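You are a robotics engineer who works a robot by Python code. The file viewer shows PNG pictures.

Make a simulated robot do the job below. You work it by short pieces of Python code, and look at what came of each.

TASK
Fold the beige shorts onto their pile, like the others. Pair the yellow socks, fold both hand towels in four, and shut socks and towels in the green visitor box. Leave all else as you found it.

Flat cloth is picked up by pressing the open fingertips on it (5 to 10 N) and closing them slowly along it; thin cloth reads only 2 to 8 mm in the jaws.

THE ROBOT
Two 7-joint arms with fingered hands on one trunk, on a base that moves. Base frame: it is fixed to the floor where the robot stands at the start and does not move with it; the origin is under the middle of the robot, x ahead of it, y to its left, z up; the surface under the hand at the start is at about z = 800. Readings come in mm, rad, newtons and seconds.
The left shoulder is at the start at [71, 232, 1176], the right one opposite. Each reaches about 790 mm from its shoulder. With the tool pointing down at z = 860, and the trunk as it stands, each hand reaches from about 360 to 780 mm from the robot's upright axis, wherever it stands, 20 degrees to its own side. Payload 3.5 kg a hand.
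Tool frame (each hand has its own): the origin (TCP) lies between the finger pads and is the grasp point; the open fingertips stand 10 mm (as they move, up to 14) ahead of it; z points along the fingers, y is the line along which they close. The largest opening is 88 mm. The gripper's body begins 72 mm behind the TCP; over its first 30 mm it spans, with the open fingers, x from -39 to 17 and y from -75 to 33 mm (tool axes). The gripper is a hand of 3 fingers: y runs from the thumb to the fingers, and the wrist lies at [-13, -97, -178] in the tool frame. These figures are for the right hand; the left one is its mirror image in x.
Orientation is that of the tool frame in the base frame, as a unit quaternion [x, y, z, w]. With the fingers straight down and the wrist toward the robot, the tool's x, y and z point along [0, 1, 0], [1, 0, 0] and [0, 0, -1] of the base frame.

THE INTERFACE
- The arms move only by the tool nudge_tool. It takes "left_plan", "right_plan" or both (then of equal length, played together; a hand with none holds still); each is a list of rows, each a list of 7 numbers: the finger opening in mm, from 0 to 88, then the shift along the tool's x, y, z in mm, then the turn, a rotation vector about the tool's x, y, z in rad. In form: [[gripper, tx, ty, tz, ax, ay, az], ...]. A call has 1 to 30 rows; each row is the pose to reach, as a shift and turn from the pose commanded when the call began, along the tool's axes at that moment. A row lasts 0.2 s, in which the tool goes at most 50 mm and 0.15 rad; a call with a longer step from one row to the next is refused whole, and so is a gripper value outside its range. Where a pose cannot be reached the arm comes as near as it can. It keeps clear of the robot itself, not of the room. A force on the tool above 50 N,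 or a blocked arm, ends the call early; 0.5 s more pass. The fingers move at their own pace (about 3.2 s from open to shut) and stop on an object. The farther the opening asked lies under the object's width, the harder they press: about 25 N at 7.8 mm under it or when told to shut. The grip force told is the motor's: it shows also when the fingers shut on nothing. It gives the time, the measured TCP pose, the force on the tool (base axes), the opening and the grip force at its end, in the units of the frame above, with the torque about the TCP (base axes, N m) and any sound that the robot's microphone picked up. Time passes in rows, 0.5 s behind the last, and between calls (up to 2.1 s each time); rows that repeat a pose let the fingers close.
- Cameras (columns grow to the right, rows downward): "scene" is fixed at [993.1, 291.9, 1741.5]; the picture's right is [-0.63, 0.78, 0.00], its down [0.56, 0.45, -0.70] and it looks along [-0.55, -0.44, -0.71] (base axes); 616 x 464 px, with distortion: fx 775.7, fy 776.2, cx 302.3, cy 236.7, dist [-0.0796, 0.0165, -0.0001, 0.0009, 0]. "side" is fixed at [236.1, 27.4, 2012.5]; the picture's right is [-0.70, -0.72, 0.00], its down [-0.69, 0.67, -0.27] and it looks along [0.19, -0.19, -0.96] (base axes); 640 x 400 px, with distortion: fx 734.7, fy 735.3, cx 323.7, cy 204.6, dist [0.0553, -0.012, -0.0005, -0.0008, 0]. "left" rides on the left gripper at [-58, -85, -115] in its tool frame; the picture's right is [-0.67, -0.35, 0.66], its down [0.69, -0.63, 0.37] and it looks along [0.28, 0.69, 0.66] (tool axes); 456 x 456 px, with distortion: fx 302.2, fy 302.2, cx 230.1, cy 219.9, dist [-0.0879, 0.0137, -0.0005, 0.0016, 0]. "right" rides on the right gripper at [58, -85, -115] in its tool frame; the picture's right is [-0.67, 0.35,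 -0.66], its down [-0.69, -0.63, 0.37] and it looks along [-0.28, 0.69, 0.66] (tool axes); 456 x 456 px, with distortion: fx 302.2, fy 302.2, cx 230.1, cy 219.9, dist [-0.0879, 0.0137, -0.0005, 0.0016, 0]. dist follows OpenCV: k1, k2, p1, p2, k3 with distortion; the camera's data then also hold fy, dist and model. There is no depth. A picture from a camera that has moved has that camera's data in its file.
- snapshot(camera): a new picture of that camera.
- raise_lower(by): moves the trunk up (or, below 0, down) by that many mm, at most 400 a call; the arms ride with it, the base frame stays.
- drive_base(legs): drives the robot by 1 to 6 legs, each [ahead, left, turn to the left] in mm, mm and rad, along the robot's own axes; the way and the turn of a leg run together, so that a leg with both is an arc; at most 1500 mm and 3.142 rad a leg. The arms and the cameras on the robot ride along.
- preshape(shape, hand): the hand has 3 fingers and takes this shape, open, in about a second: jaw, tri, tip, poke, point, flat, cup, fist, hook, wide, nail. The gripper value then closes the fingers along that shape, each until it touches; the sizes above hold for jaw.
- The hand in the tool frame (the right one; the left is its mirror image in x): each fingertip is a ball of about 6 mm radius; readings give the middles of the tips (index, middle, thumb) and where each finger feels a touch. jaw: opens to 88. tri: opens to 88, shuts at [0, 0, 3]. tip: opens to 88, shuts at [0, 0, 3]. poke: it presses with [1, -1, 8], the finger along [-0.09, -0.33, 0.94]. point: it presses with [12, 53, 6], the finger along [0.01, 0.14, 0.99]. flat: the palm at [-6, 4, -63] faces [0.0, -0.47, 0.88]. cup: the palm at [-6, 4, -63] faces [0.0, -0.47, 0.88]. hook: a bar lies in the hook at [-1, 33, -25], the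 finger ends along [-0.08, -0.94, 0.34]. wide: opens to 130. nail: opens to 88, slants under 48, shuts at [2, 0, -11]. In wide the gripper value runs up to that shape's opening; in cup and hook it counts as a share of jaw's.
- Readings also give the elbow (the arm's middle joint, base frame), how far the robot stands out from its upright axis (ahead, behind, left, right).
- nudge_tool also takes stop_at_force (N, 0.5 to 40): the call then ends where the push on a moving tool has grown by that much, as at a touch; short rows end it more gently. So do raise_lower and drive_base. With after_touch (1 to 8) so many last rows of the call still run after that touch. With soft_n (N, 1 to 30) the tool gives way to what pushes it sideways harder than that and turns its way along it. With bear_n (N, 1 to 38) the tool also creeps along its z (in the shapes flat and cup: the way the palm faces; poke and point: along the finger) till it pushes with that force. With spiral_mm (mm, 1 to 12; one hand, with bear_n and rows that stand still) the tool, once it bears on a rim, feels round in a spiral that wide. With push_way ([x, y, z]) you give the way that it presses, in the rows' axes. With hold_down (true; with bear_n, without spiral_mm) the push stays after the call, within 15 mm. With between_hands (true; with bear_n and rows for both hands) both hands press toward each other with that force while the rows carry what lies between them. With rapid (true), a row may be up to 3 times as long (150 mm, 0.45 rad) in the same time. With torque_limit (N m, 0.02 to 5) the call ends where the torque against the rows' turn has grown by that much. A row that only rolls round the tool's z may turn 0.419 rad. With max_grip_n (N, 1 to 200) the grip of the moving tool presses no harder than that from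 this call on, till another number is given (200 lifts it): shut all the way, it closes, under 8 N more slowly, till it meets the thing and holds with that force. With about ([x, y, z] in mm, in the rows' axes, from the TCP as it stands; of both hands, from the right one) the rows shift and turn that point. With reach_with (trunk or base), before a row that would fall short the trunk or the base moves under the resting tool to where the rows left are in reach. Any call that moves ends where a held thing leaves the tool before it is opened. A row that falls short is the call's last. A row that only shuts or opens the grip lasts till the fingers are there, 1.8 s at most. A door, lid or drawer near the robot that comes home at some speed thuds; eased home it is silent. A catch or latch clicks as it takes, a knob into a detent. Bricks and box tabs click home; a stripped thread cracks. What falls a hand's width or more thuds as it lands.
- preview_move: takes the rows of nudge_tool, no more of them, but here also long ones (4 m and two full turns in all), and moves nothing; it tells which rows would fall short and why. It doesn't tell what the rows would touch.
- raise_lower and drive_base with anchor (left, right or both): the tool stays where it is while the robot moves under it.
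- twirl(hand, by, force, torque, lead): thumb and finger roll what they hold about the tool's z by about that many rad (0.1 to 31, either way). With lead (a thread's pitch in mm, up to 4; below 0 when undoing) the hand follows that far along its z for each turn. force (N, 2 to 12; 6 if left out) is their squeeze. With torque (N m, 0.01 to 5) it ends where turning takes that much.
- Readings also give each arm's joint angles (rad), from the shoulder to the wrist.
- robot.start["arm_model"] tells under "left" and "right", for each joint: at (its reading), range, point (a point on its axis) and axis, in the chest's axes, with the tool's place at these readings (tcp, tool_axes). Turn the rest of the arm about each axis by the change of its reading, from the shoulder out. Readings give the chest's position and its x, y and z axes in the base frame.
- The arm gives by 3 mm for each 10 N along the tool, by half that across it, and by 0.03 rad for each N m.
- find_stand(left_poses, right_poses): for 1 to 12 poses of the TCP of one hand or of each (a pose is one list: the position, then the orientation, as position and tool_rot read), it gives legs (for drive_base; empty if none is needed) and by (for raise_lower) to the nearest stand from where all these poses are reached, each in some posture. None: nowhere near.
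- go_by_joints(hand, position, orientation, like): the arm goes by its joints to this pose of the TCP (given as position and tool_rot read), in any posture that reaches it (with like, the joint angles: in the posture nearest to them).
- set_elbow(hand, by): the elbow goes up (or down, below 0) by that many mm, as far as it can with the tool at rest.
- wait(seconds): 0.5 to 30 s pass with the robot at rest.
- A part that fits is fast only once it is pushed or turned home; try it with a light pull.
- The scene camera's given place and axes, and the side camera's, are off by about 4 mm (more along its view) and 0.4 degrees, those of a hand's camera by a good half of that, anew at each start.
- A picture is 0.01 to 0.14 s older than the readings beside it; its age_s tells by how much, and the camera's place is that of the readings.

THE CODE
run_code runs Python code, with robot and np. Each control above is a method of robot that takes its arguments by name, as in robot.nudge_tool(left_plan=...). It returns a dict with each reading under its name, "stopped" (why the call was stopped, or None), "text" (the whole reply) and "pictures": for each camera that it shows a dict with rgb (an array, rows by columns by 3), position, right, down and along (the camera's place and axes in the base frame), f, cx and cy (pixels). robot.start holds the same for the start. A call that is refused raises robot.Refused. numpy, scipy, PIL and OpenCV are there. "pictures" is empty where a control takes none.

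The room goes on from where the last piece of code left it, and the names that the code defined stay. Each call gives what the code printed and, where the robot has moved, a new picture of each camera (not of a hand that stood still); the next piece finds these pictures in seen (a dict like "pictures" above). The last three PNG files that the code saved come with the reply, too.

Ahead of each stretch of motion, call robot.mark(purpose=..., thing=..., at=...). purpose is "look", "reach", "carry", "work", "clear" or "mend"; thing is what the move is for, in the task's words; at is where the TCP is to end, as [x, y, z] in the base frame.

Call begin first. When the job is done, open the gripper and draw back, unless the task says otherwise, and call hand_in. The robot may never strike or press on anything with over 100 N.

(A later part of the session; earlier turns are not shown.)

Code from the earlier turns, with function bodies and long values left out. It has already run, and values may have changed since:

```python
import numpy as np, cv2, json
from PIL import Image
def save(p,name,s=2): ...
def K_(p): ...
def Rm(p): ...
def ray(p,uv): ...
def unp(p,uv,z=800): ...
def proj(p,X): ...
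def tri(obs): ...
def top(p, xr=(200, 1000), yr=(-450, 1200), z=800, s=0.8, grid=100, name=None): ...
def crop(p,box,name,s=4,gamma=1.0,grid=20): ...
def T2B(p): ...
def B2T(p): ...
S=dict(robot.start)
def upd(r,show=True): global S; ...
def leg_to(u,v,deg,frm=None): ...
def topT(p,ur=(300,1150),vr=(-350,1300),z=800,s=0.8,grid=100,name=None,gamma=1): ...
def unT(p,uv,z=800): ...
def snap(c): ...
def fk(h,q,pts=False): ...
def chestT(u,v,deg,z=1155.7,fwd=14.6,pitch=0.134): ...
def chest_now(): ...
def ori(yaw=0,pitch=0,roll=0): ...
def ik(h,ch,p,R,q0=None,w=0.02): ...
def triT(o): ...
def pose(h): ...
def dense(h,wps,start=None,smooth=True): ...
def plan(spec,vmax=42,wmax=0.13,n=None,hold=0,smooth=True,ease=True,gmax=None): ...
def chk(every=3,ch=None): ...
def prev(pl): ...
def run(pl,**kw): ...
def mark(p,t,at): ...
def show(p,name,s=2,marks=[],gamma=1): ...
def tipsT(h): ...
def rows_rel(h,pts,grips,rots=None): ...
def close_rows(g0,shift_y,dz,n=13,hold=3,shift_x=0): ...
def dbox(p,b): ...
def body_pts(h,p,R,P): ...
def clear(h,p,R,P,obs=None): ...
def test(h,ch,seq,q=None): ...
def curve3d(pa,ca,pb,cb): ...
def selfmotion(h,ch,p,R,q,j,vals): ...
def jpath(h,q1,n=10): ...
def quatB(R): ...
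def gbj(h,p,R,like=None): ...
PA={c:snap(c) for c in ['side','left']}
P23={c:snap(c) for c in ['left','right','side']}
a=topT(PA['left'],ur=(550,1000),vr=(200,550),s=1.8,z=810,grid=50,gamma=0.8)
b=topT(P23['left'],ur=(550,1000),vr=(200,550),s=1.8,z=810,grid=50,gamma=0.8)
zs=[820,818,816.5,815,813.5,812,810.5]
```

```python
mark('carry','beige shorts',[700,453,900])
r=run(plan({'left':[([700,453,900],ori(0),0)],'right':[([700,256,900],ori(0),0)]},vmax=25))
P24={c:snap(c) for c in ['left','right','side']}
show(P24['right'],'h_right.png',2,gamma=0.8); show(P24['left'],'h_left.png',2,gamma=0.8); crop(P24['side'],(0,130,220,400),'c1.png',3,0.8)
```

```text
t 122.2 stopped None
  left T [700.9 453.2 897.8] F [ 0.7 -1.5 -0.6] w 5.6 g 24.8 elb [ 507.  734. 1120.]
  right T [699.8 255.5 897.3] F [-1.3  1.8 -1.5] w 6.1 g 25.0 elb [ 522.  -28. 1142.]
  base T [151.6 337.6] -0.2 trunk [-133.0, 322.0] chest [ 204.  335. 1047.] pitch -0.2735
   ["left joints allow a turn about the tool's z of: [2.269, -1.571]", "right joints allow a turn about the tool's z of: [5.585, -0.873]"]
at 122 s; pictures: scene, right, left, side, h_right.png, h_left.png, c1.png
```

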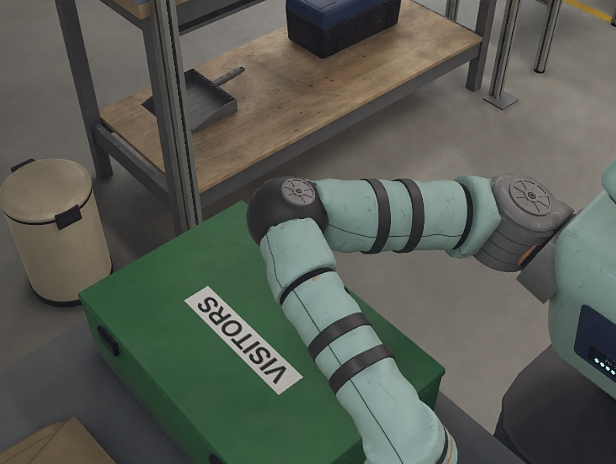

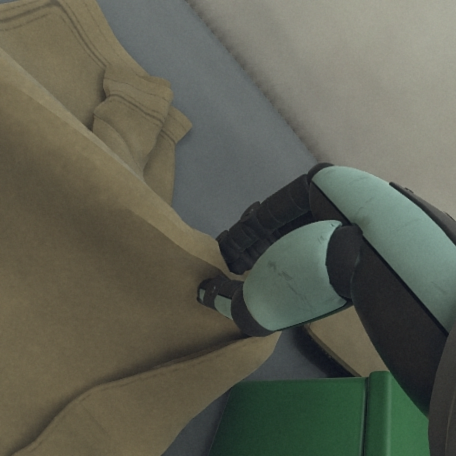

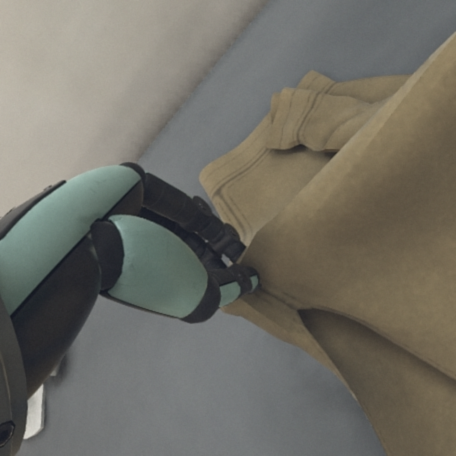

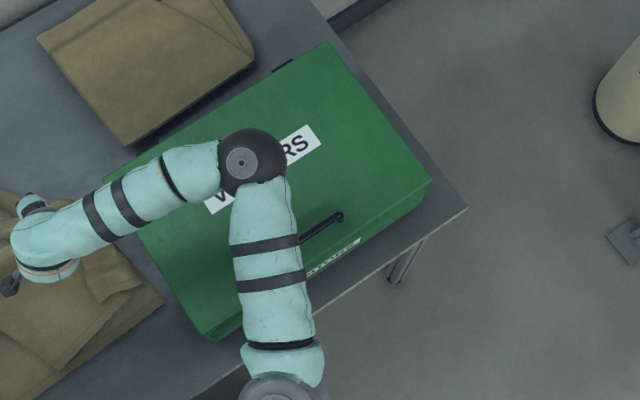

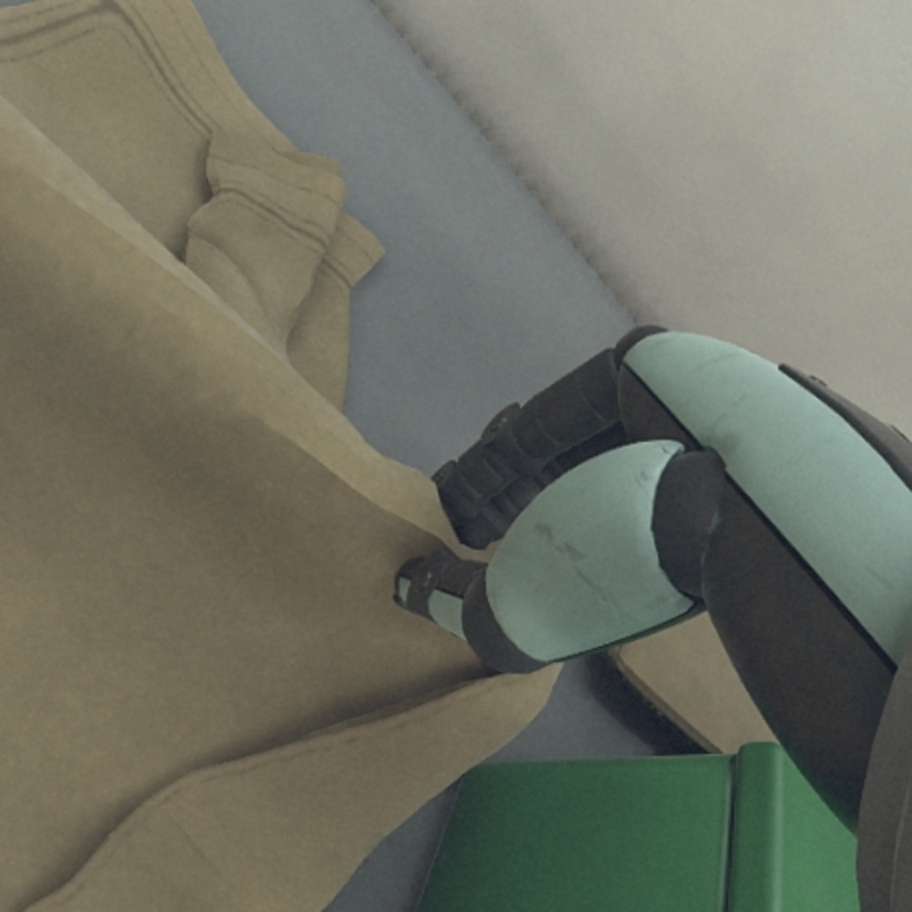

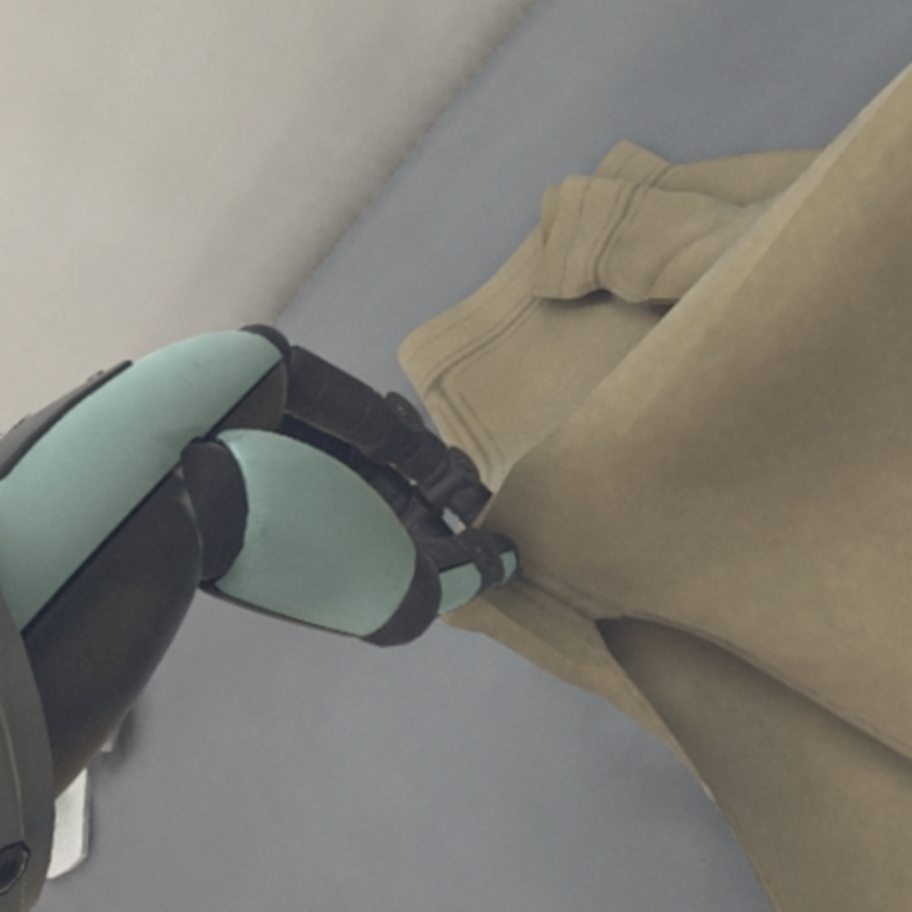

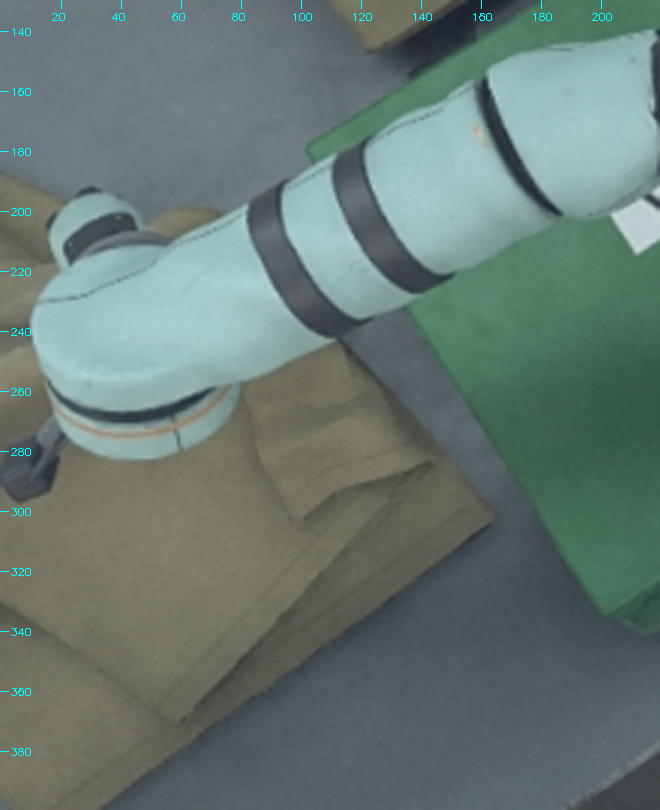

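```python
Lw=[([712,453,1020],ori(0,5),0),([790,453,1125],ori(0,22),0)]
Rw=[([712,256,1020],ori(0,5),0),([790,256,1125],ori(0,22),0)]
pl=plan({'left':Lw,'right':Rw},vmax=35); prev(pl); chk(5)
mark('carry','beige shorts',[790,453,1125])
r=run(pl)
P25={c:snap(c) for c in ['left','right','side','scene']}
show(P25['right'],'h_right.png',2,gamma=0.8); show(P25['left'],'h_left.png',2,gamma=0.8); crop(P25['side'],(0,80,220,400),'c1.png',3,0.8)
```

```text
rows 10 every row is in reach
left fingertips at the last pose, as now bent (base frame): [[863.0, 304.0, 1126.0], [863.0, 320.0, 1126.0], [850.0, 310.0, 1123.0]]
right fingertips at the last pose, as now bent (base frame): [[831.0, 120.0, 1126.0], [831.0, 108.0, 1126.0], [818.0, 117.0, 1123.0]]
left 0 [701. 453. 906.] err 0.0 [ 1.88  1.1  -1.44  2.05  1.56 -1.56  1.93] el [ 510.  734. 1122.] wr [ 604.  465. 1084.]
left 5 [ 723.  453. 1051.] err 0.0 [ 2.12  1.15 -1.34  1.94  1.74 -1.68  1.83] el [ 490.  730. 1180.] wr [ 598.  466. 1210.]
left 9 [ 790.  453. 1125.] err 0.0 [ 2.14  1.08 -1.28  1.71  1.54 -1.59  1.66] el [ 499.  711. 1186.] wr [ 634.  466. 1254.]
right 0 [700. 256. 906.] err 0.0 [ 2.01  0.99 -1.57  2.   -2.46  1.51 -2.  ] el [ 523.  -27. 1145.] wr [ 602.  243. 1083.]
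right 5 [ 723.  256. 1051.] err 0.0 [ 2.26  1.05 -1.49  1.89 -2.35  1.6  -2.21] el [ 495.  -25. 1208.] wr [ 598.  243. 1210.]
right 9 [ 790.  256. 1125.] err 0.0 [ 2.3   0.99 -1.49  1.66 -2.44  1.5  -2.29] el [ 497.   -7. 1219.] wr [ 633.  243. 1254.]
t 124.8 stopped None
  left T [ 788.4  453.  1125.3] F [ 0.2 -1.1 -1.7] w 5.3 g 24.4 elb [ 496.  712. 1187.]
  right T [ 790.4  256.  1125.5] F [-1.4  2.  -0.2] w 6.0 g 25.1 elb [ 492.   -7. 1223.]
  base T [151.6 337.6] -0.2 trunk [-133.0, 322.0] chest [ 205.  334. 1047.] pitch -0.2737
   ["left joints allow a turn about the tool's z of: [2.269, -1.571]", "right joints allow a turn about the tool's z of: [1.745, -0.524]"]
at 125 s; pictures: scene, right, left, side, h_right.png, h_left.png, c1.png
```

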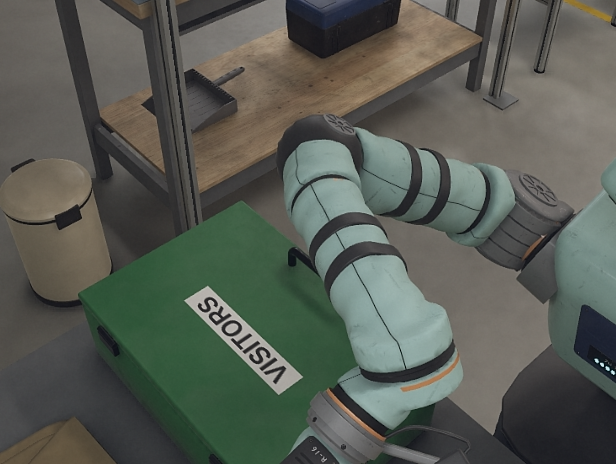

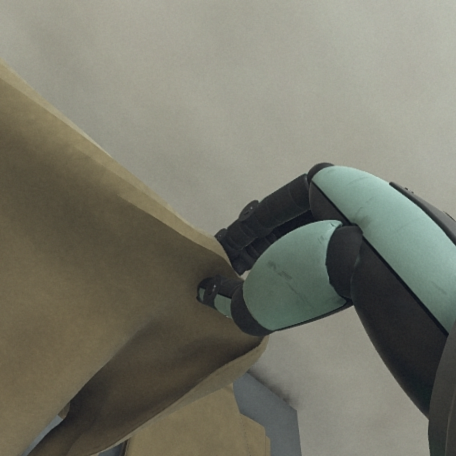

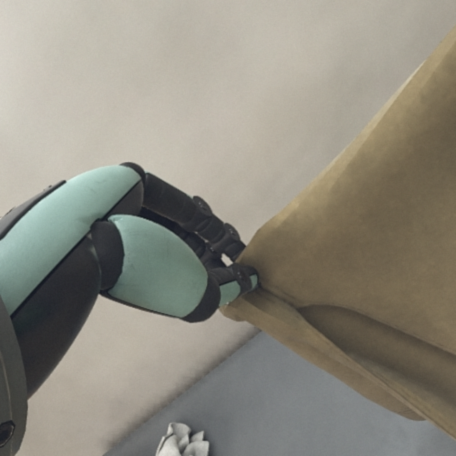

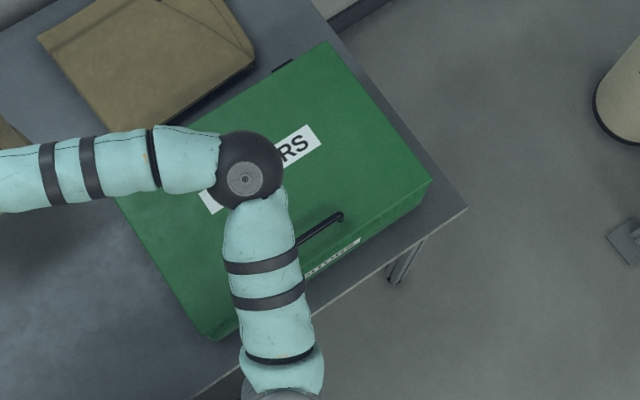

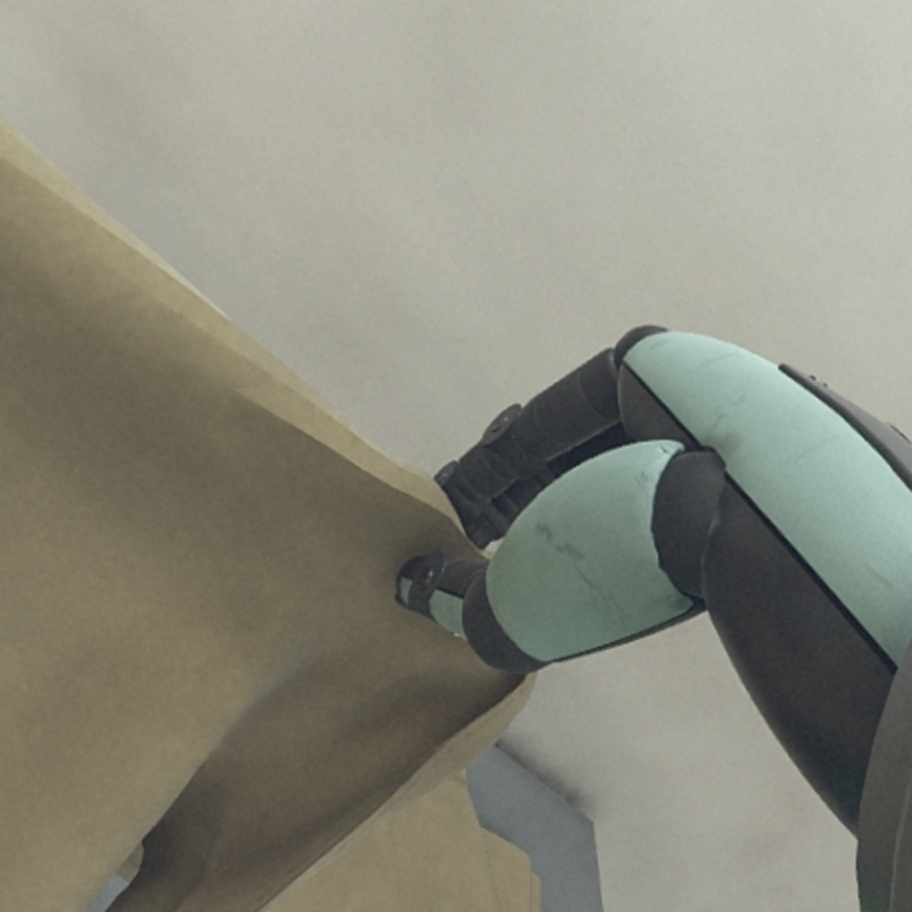

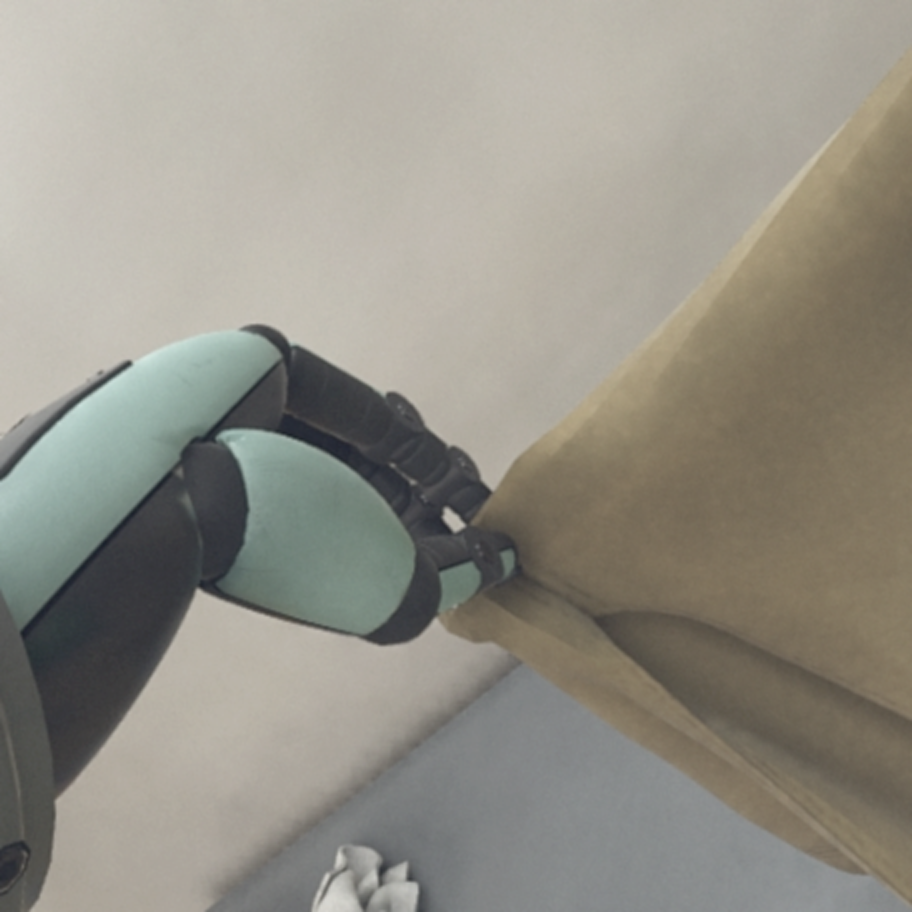

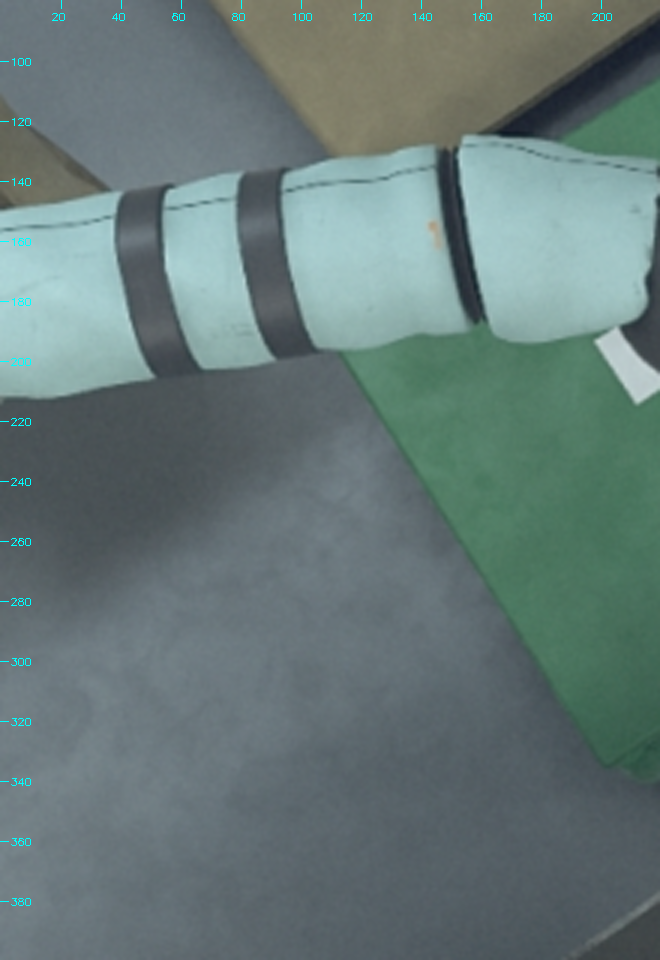

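```python
mark('carry','beige shorts',[795,80,1125])
r=upd(robot.drive_base(legs=[leg_to(158,-32,0)]))
P26={c:snap(c) for c in ['left','right','side','scene']}
show(P26['scene'],'c2.png',2,gamma=0.8); show(P26['side'],'c1.png',2,gamma=0.8)
```

```text
t 128.5 stopped None
  left T [ 796.4   83.5 1124.9] F [ 0.6 -0.8 -0.9] w 5.3 g 25.1 elb [ 501.  339. 1187.]
  right T [ 800.3 -113.3 1124.8] F [-1.   2.1  1.1] w 4.1 g 25.5 elb [ 506. -379. 1223.]
  base T [157.3 -43.6] 0.5 trunk [-133.0, 322.0] chest [ 213.  -42. 1047.] pitch -0.2736
at 129 s; pictures: scene, right, left, side, c2.png, c1.png
```

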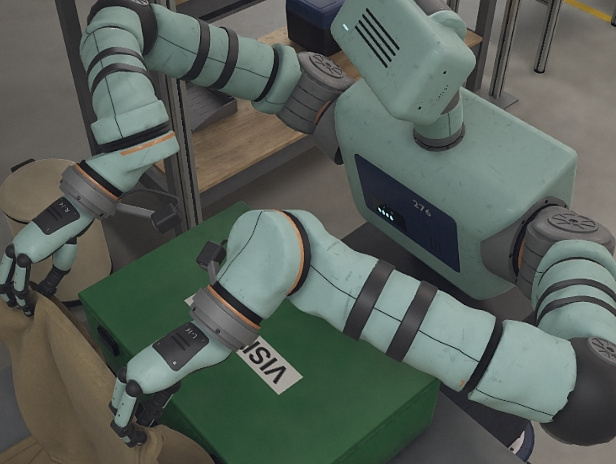

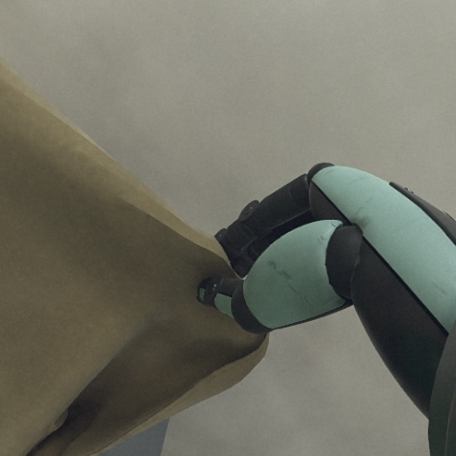

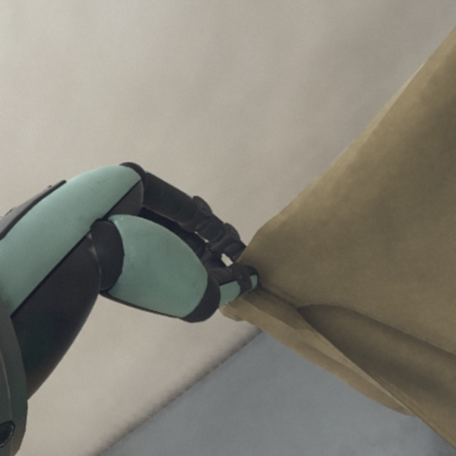

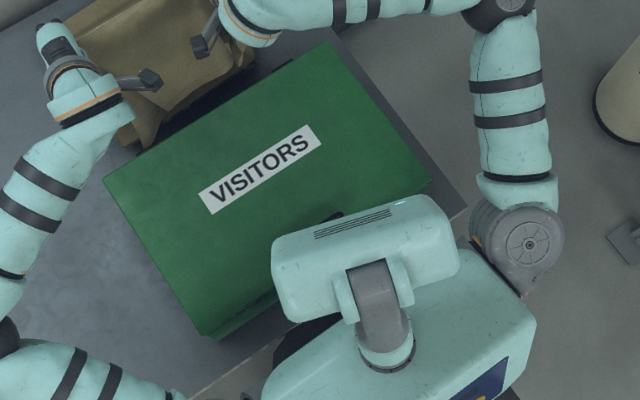

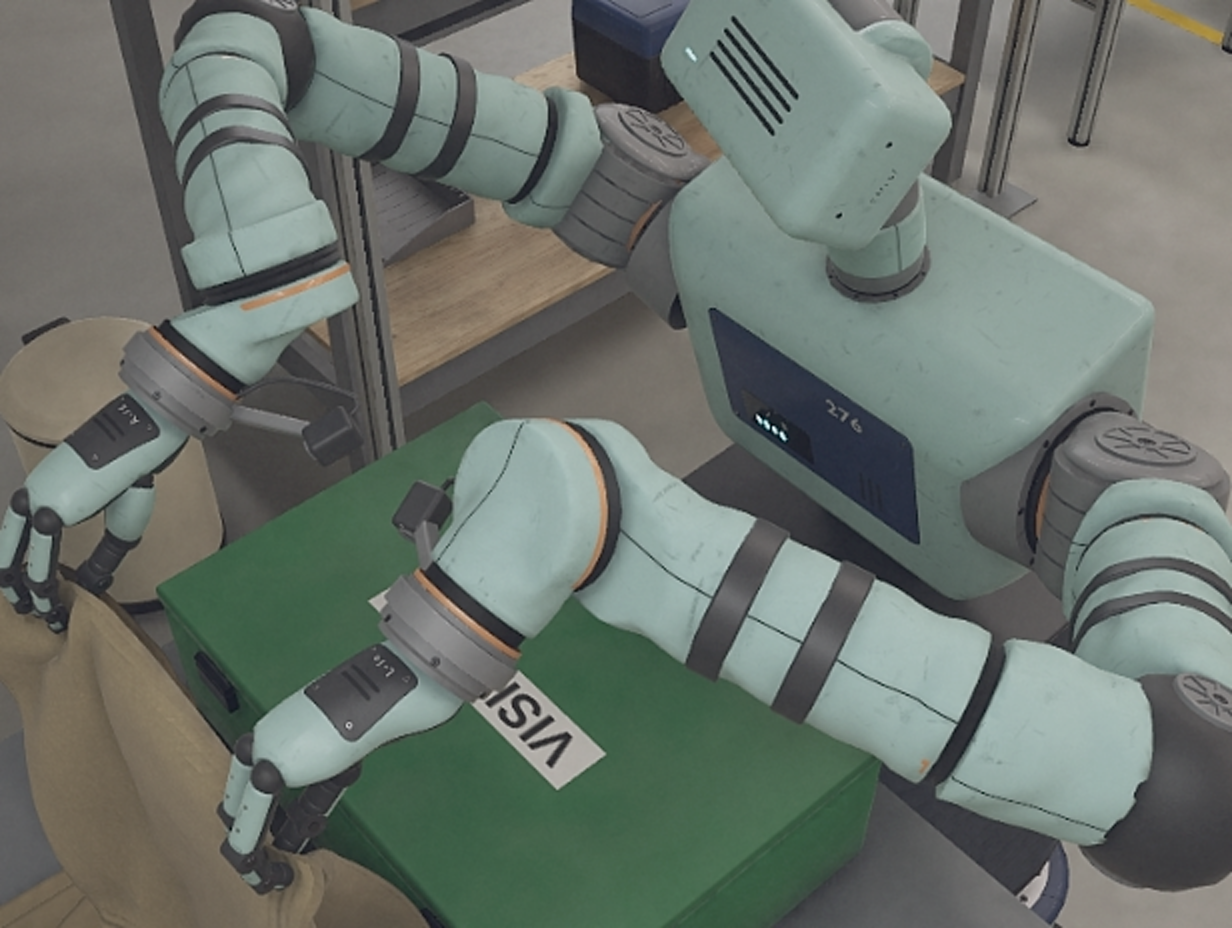

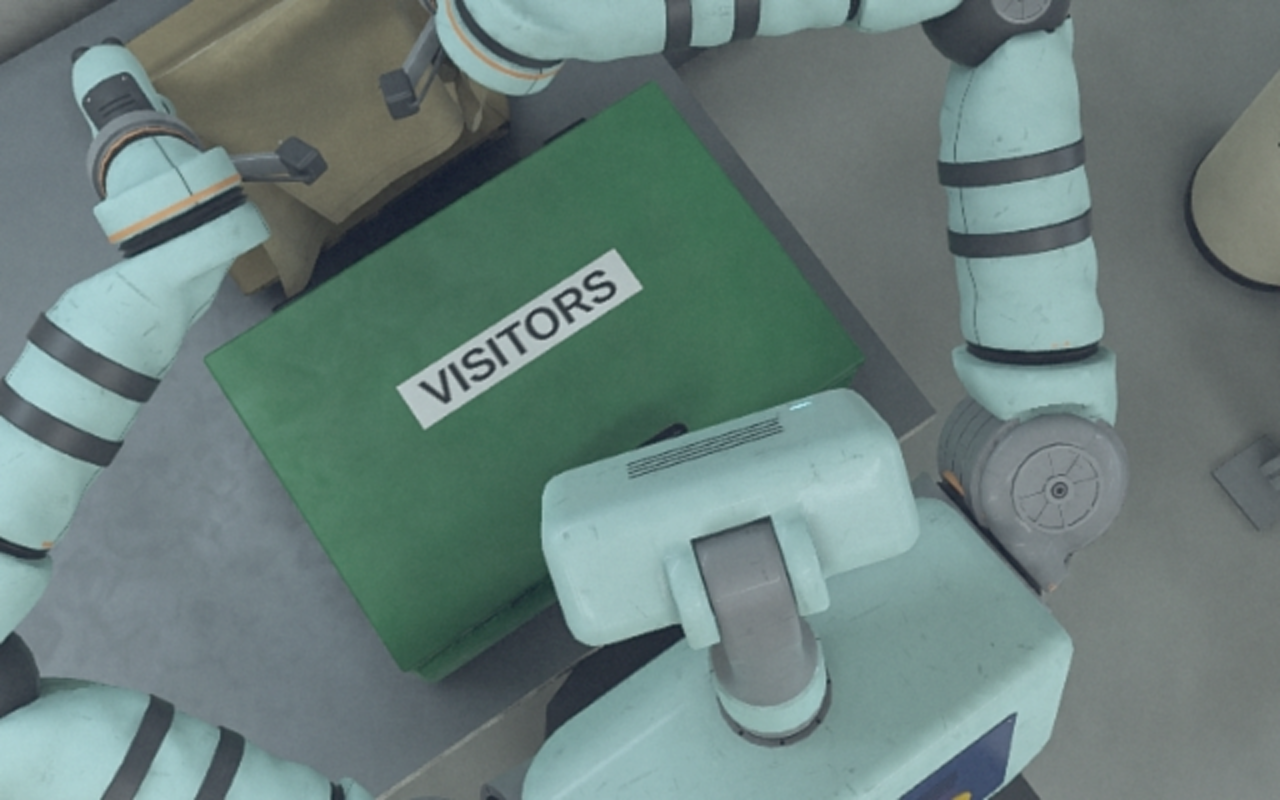

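```python
crop(P26['side'],(60,0,300,170),'c1.png',5,0.7); crop(P26['scene'],(0,270,230,464),'c2.png',5,0.7)
for u in [980,1000,1020,1040]:
  for pt,yw in [(55,10),(65,10)]:
    for h,v,s in [('left',84,-1),('right',-113,1)]:
        q,e,er,P=ik(h,chest_now(),[u,v,1085],ori(s*yw+4,pt)); print(u,pt,h,round(e,1),q.round(2))
```

```text
980 55 left 0.0 [ 1.84  0.83 -1.33  1.2   0.31 -0.76  1.76]
980 55 right 7.3 [ 1.72  0.71 -0.96  1.06 -2.83  0.56 -2.35]
980 65 left 0.0 [ 1.83  0.83 -1.42  1.22 -0.04 -0.83  2.15]
980 65 right 10.1 [ 1.42  0.43 -0.28  1.06 -2.83  0.35 -2.97]
1000 55 left 0.0 [ 1.86  0.76 -1.34  1.05  0.29 -0.66  1.72]
1000 55 right 5.7 [ 1.72  0.63 -0.91  0.92 -2.83  0.48 -2.41]
1000 65 left 0.0 [ 1.84  0.76 -1.44  1.07 -0.1  -0.74  2.17]
1000 65 right 8.5 [ 1.49  0.39 -0.27  0.91 -2.83  0.27 -2.97]
1020 55 left 0.0 [ 1.87  0.68 -1.35  0.87  0.27 -0.55  1.68]
1020 55 right 3.7 [ 1.74  0.53 -0.84  0.74 -2.83  0.4  -2.46]
1020 65 left 0.0 [ 1.86  0.68 -1.47  0.9  -0.17 -0.64  2.22]
1020 65 right 6.6 [ 1.57  0.35 -0.25  0.73 -2.83  0.18 -2.97]
1040 55 left 0.0 [ 1.9   0.57 -1.38  0.62  0.26 -0.39  1.62]
1040 55 right 0.4 [ 1.79  0.42 -0.75  0.51 -2.83  0.28 -2.53]
1040 65 left 0.0 [ 1.89  0.57 -1.56  0.66 -0.27 -0.52  2.35]
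1040 65 right 3.8 [ 1.68  0.29 -0.2   0.48 -2.83  0.05 -2.97]
at 129 s; pictures: c1.png, c2.png
```

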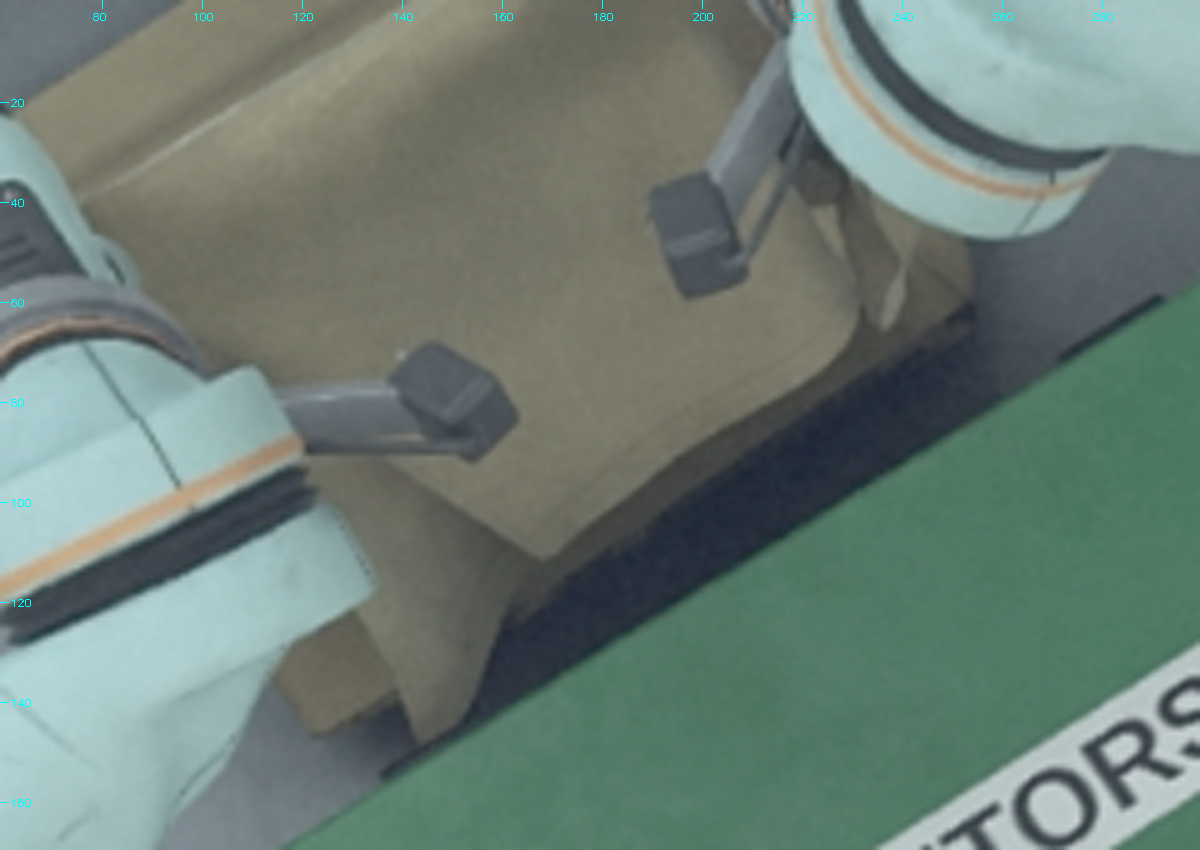

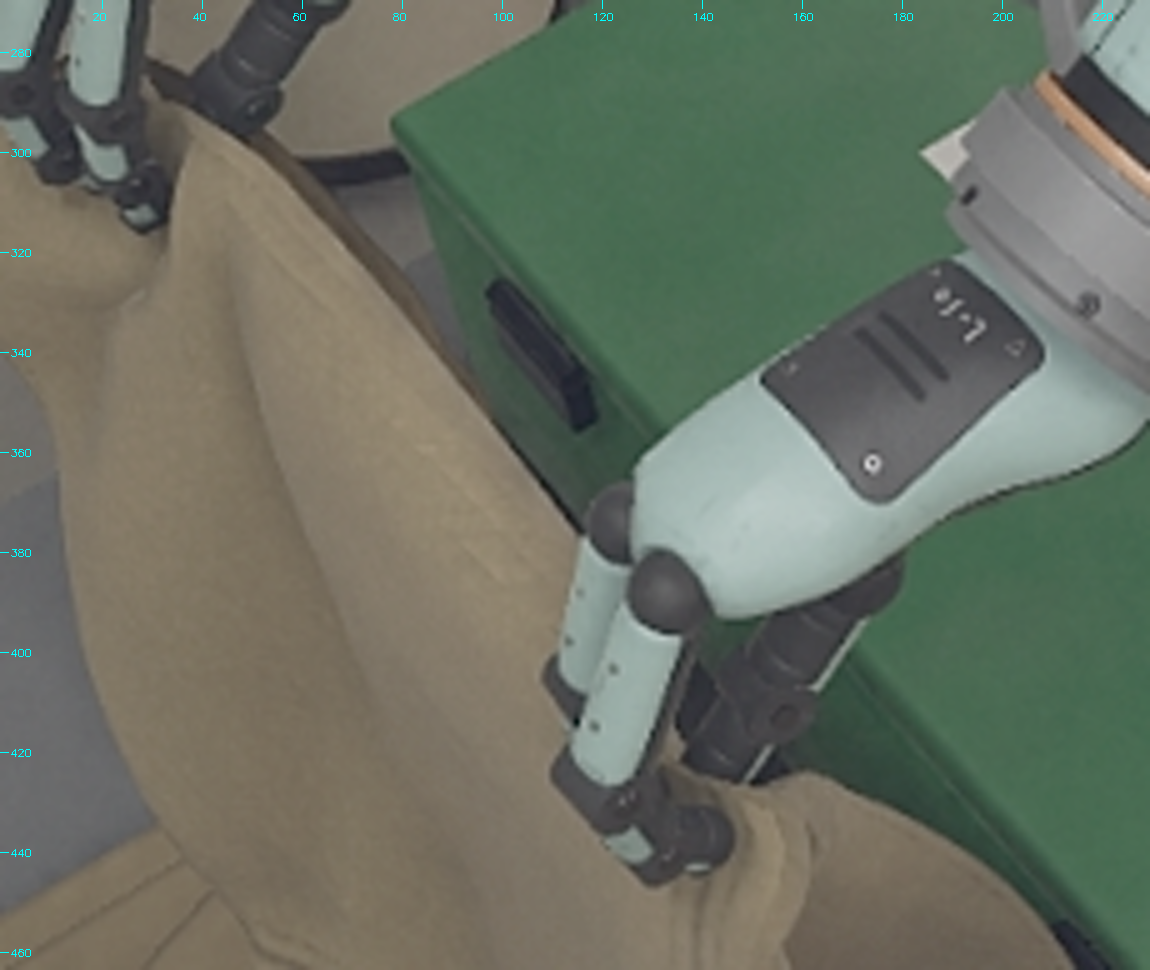

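```python
def both(u,z,pt,yaw=3.5,vc0=-28,half=98.5,ya=0,g=0):
    t=np.tan(np.radians(yaw)); vc=vc0+(u-822)*t; du=half*t
    return ([u-du,vc+half,z],ori(yaw-ya,pt),g),([u+du,vc-half,z],ori(yaw+ya,pt),g)
for pt,ya in [(45,0),(50,0),(55,0),(50,-8),(50,8)]:
    W=[both(920,1122,(22+pt)/2,ya=ya/2),both(1020,1100,pt,ya=ya),both(1026,1068,pt,ya=ya),both(1000,1032,pt-3,ya=ya),both(905,955,28,ya=ya/2),both(826,875,8)]
    pl=plan({'left':[w[0] for w in W],'right':[w[1] for w in W]},vmax=30,wmax=0.12)
    print(pt,ya,len(pl['left_plan']),robot.preview_move(**pl)['text'].split('\n')[0])
```

```text
45 0 21 every row is in reach
50 0 21 every row is in reach
55 0 21 right hand would fall short: row 12 (row 12: joint 3, 5 at its end (1 is at the shoulder); short by 19.0 mm and 0.017 rad; another posture of the arm reaches the last pose; with reach_with the robot looks for a place from which the rows are in reach)
50 -8 21 every row is in reach
50 8 21 right hand would fall short: row 12 (row 12: joint 5 at its end (1 is at the shoulder); short by 18.0 mm and 0.017 rad; another posture of the arm reaches the last pose; with reach_with the robot looks for a place from which the rows are in reach)
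at 130 s; pictures: scene, side
```

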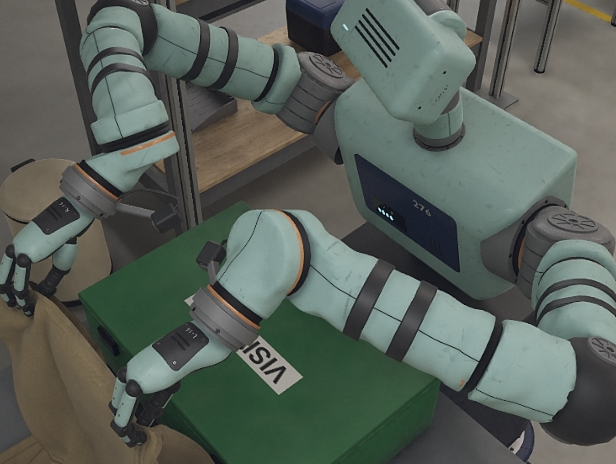

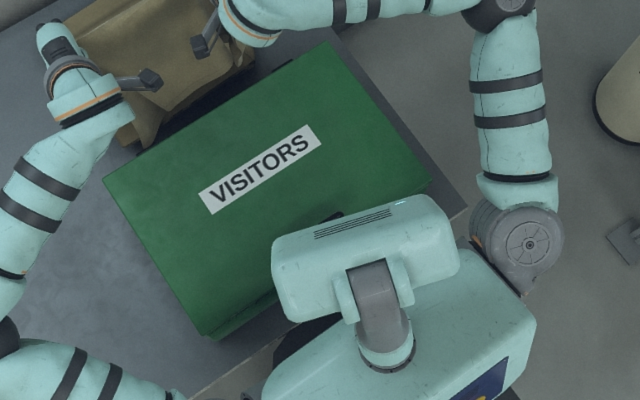

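```python
W=[both(920,1122,36),both(1020,1100,50),both(1026,1068,50),both(1000,1032,47),both(905,955,28),both(826,875,8)]
test('left',chest_now(),[w[0][:2] for w in W]);test('right',chest_now(),[w[1][:2] for w in W])
mark('carry','beige shorts',W[1][0][0])
r=run(plan({'left':[w[0] for w in W[:2]],'right':[w[1] for w in W[:2]]},vmax=30,wmax=0.12))
P27={c:snap(c) for c in ['left','right','side','scene']}
crop(P27['side'],(0,0,300,200),'c1.png',4,0.7)
```

```text
left [np.float64(913.9754819151773), np.float64(76.49393677474745), 1122] err 0.0 0.0 [ 2.06  0.87 -1.34  1.34  1.08 -1.27  1.57] el [ 541.  288. 1157.] wr [ 731.   78. 1209.] {}
left [np.float64(1013.9754819151773), np.float64(82.61019878979589), 1100] err 0.0 0.0 [ 1.98  0.62 -1.44  0.83  0.59 -0.8   1.62] el [ 566.  225. 1117.] wr [ 815.   83. 1140.] {}
left [np.float64(1019.9754819151773), np.float64(82.9771745106988), 1068] err 0.0 0.0 [ 1.93  0.6  -1.45  0.81  0.5  -0.77  1.69] el [ 569.  222. 1100.] wr [ 821.   83. 1108.] {}
left [np.float64(993.9754819151773), np.float64(81.3869463867862), 1032] err 0.0 0.0 [ 1.88  0.69 -1.44  1.04  0.52 -0.93  1.78] el [ 566.  252. 1090.] wr [ 797.   82. 1082.] {}
left [np.float64(898.9754819151773), np.float64(75.57649747249019), 955] err 0.0 0.0 [ 1.86  0.86 -1.48  1.48  0.94 -1.23  1.81] el [ 551.  301. 1099.] wr [ 729.   78. 1066.] {}
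left [np.float64(819.9754819151773), np.float64(70.74465048060193), 875] err 0.0 0.0 [ 1.84  0.9  -1.52  1.64  1.28 -1.34  1.81] el [ 546.  313. 1093.] wr [ 699.   76. 1038.] {'box': (22, 'hand9')}
right [np.float64(926.0245180848227), np.float64(-120.50606322525255), 1122] err 0.0 0.0 [ 2.13  0.84 -1.47  1.27 -2.6   1.07 -2.23] el [ 546. -349. 1172.] wr [ 744. -144. 1209.] {}
right [np.float64(1026.0245180848226), np.float64(-114.38980121020411), 1100] err 0.0 0.0 [ 2.    0.53 -1.47  0.66 -2.83  0.6  -1.95] el [ 573. -269. 1115.] wr [ 829. -139. 1140.] {}
right [np.float64(1032.0245180848226), np.float64(-114.0228254893012), 1068] err 0.0 0.0 [ 2.02  0.49 -1.69  0.63 -2.83  0.54 -1.7 ] el [ 574. -260. 1110.] wr [ 835. -139. 1108.] {'wall': (68, 'hand1')}
right [np.float64(1006.0245180848227), np.float64(-115.6130536132138), 1032] err 0.0 0.0 [ 2.18  0.55 -2.16  0.92 -2.83  0.61 -1.26] el [ 564. -269. 1152.] wr [ 811. -140. 1082.] {}
right [np.float64(911.0245180848227), np.float64(-121.42350252750981), 955] err 0.0 0.0 [ 2.33  0.68 -2.27  1.4  -2.55  0.7  -1.38] el [ 542. -299. 1202.] wr [ 743. -144. 1067.] {}
right [np.float64(832.0245180848227), np.float64(-126.25534951939807), 875] err 0.0 0.0 [ 2.33  0.71 -2.29  1.57 -2.15  0.68 -1.65] el [ 541. -308. 1202.] wr [ 712. -146. 1038.] {'box': (25, 'hand9')}
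t 133.5 stopped None
  left T [1014.3   83.  1100.8] F [-1.1  0.1 -2. ] w 5.1 g 24.5 elb [ 564.  231. 1112.]
  right T [1025.2 -113.9 1100. ] F [-0.2  2.2  0.9] w 4.0 g 25.2 elb [ 570. -276. 1122.]
  base T [157.3 -43.4] 0.5 trunk [-133.0, 322.0] chest [ 215.  -41. 1047.] pitch -0.2746
   ["left joints allow a turn about the tool's z of: [0.524, -0.524]", "right joints allow a turn about the tool's z of: [0.524, -0.349]"]
at 134 s; pictures: scene, right, left, side, c1.png
```

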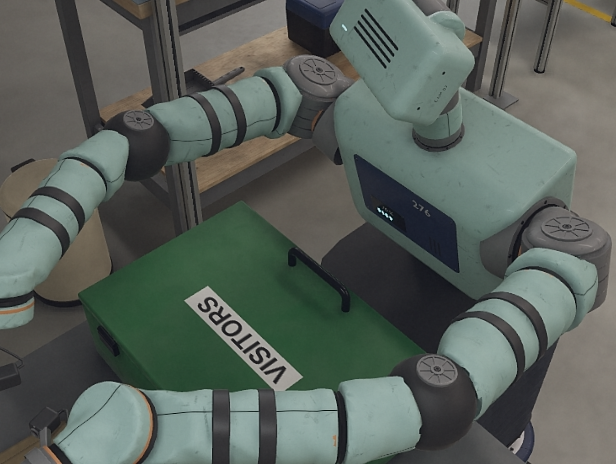

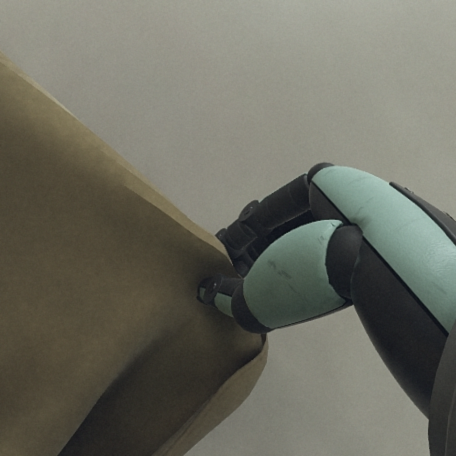

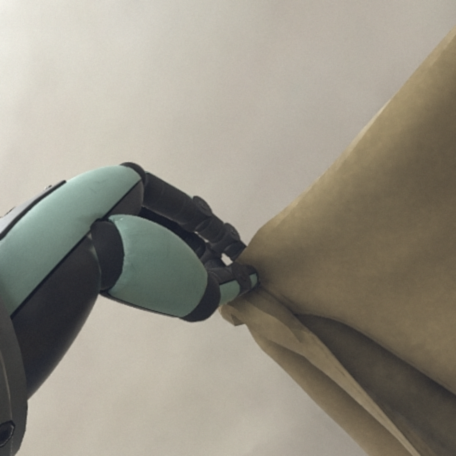

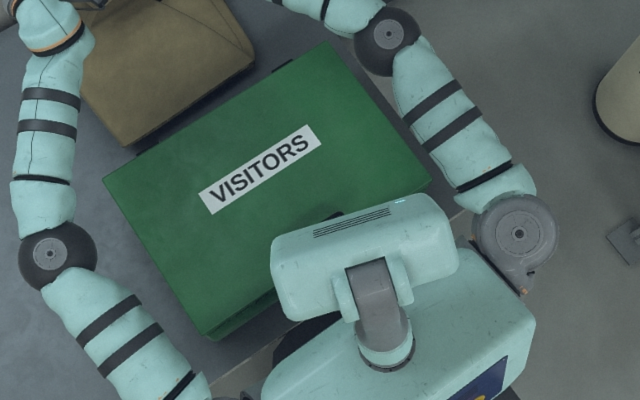

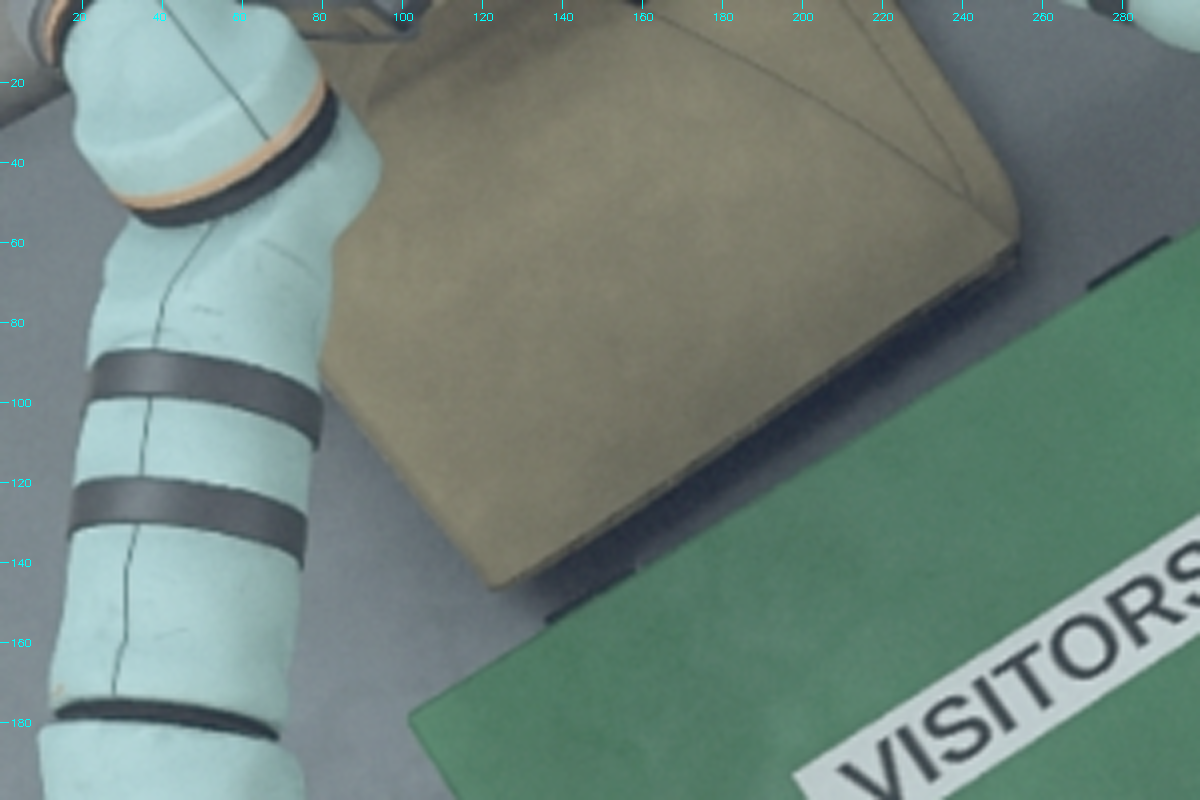

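```python
print(unT(P27['side'],(91,26),890).round())
W=[both(1026,1068,50),both(1000,1032,47),both(915,962,30)]
pl=plan({'left':[w[0] for w in W],'right':[w[1] for w in W]},vmax=22,wmax=0.1); prev(pl)
mark('carry','beige shorts',W[-1][0][0])
r=run(pl)
P28={c:snap(c) for c in ['left','right','side','scene']}
crop(P28['side'],(0,0,300,200),'c1.png',4,0.7); show(P28['right'],'h_right.png',2,gamma=0.7); show(P28['left'],'h_left.png',2,gamma=0.7)
```

```text
[969.  38. 890.]
rows 11 every row is in reach
left fingertips at the last pose, as now bent (base frame): [[919.0, -87.0, 964.0], [916.0, -72.0, 964.0], [906.0, -84.0, 960.0]]
right fingertips at the last pose, as now bent (base frame): [[897.0, -271.0, 963.0], [897.0, -286.0, 964.0], [885.0, -277.0, 959.0]]
t 140.1 stopped None
  left T [908.3  76.4 962.1] F [ 2.  -1.1 -0.7] w 5.2 g 24.7 elb [ 550.  304. 1076.]
  right T [ 922.2 -120.   962.1] F [-0.1 -0.1  0.3] w 4.1 g 25.1 elb [ 546. -320. 1183.]
  base T [157.3 -43.4] 0.5 trunk [-133.0, 322.0] chest [ 214.  -41. 1047.] pitch -0.2746
   ["left joints allow a turn about the tool's z of: [0.698, -1.571]", "right joints allow a turn about the tool's z of: [1.396, -1.571]"]
at 140 s; pictures: scene, right, left, side, c1.png, h_right.png, h_left.png
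```

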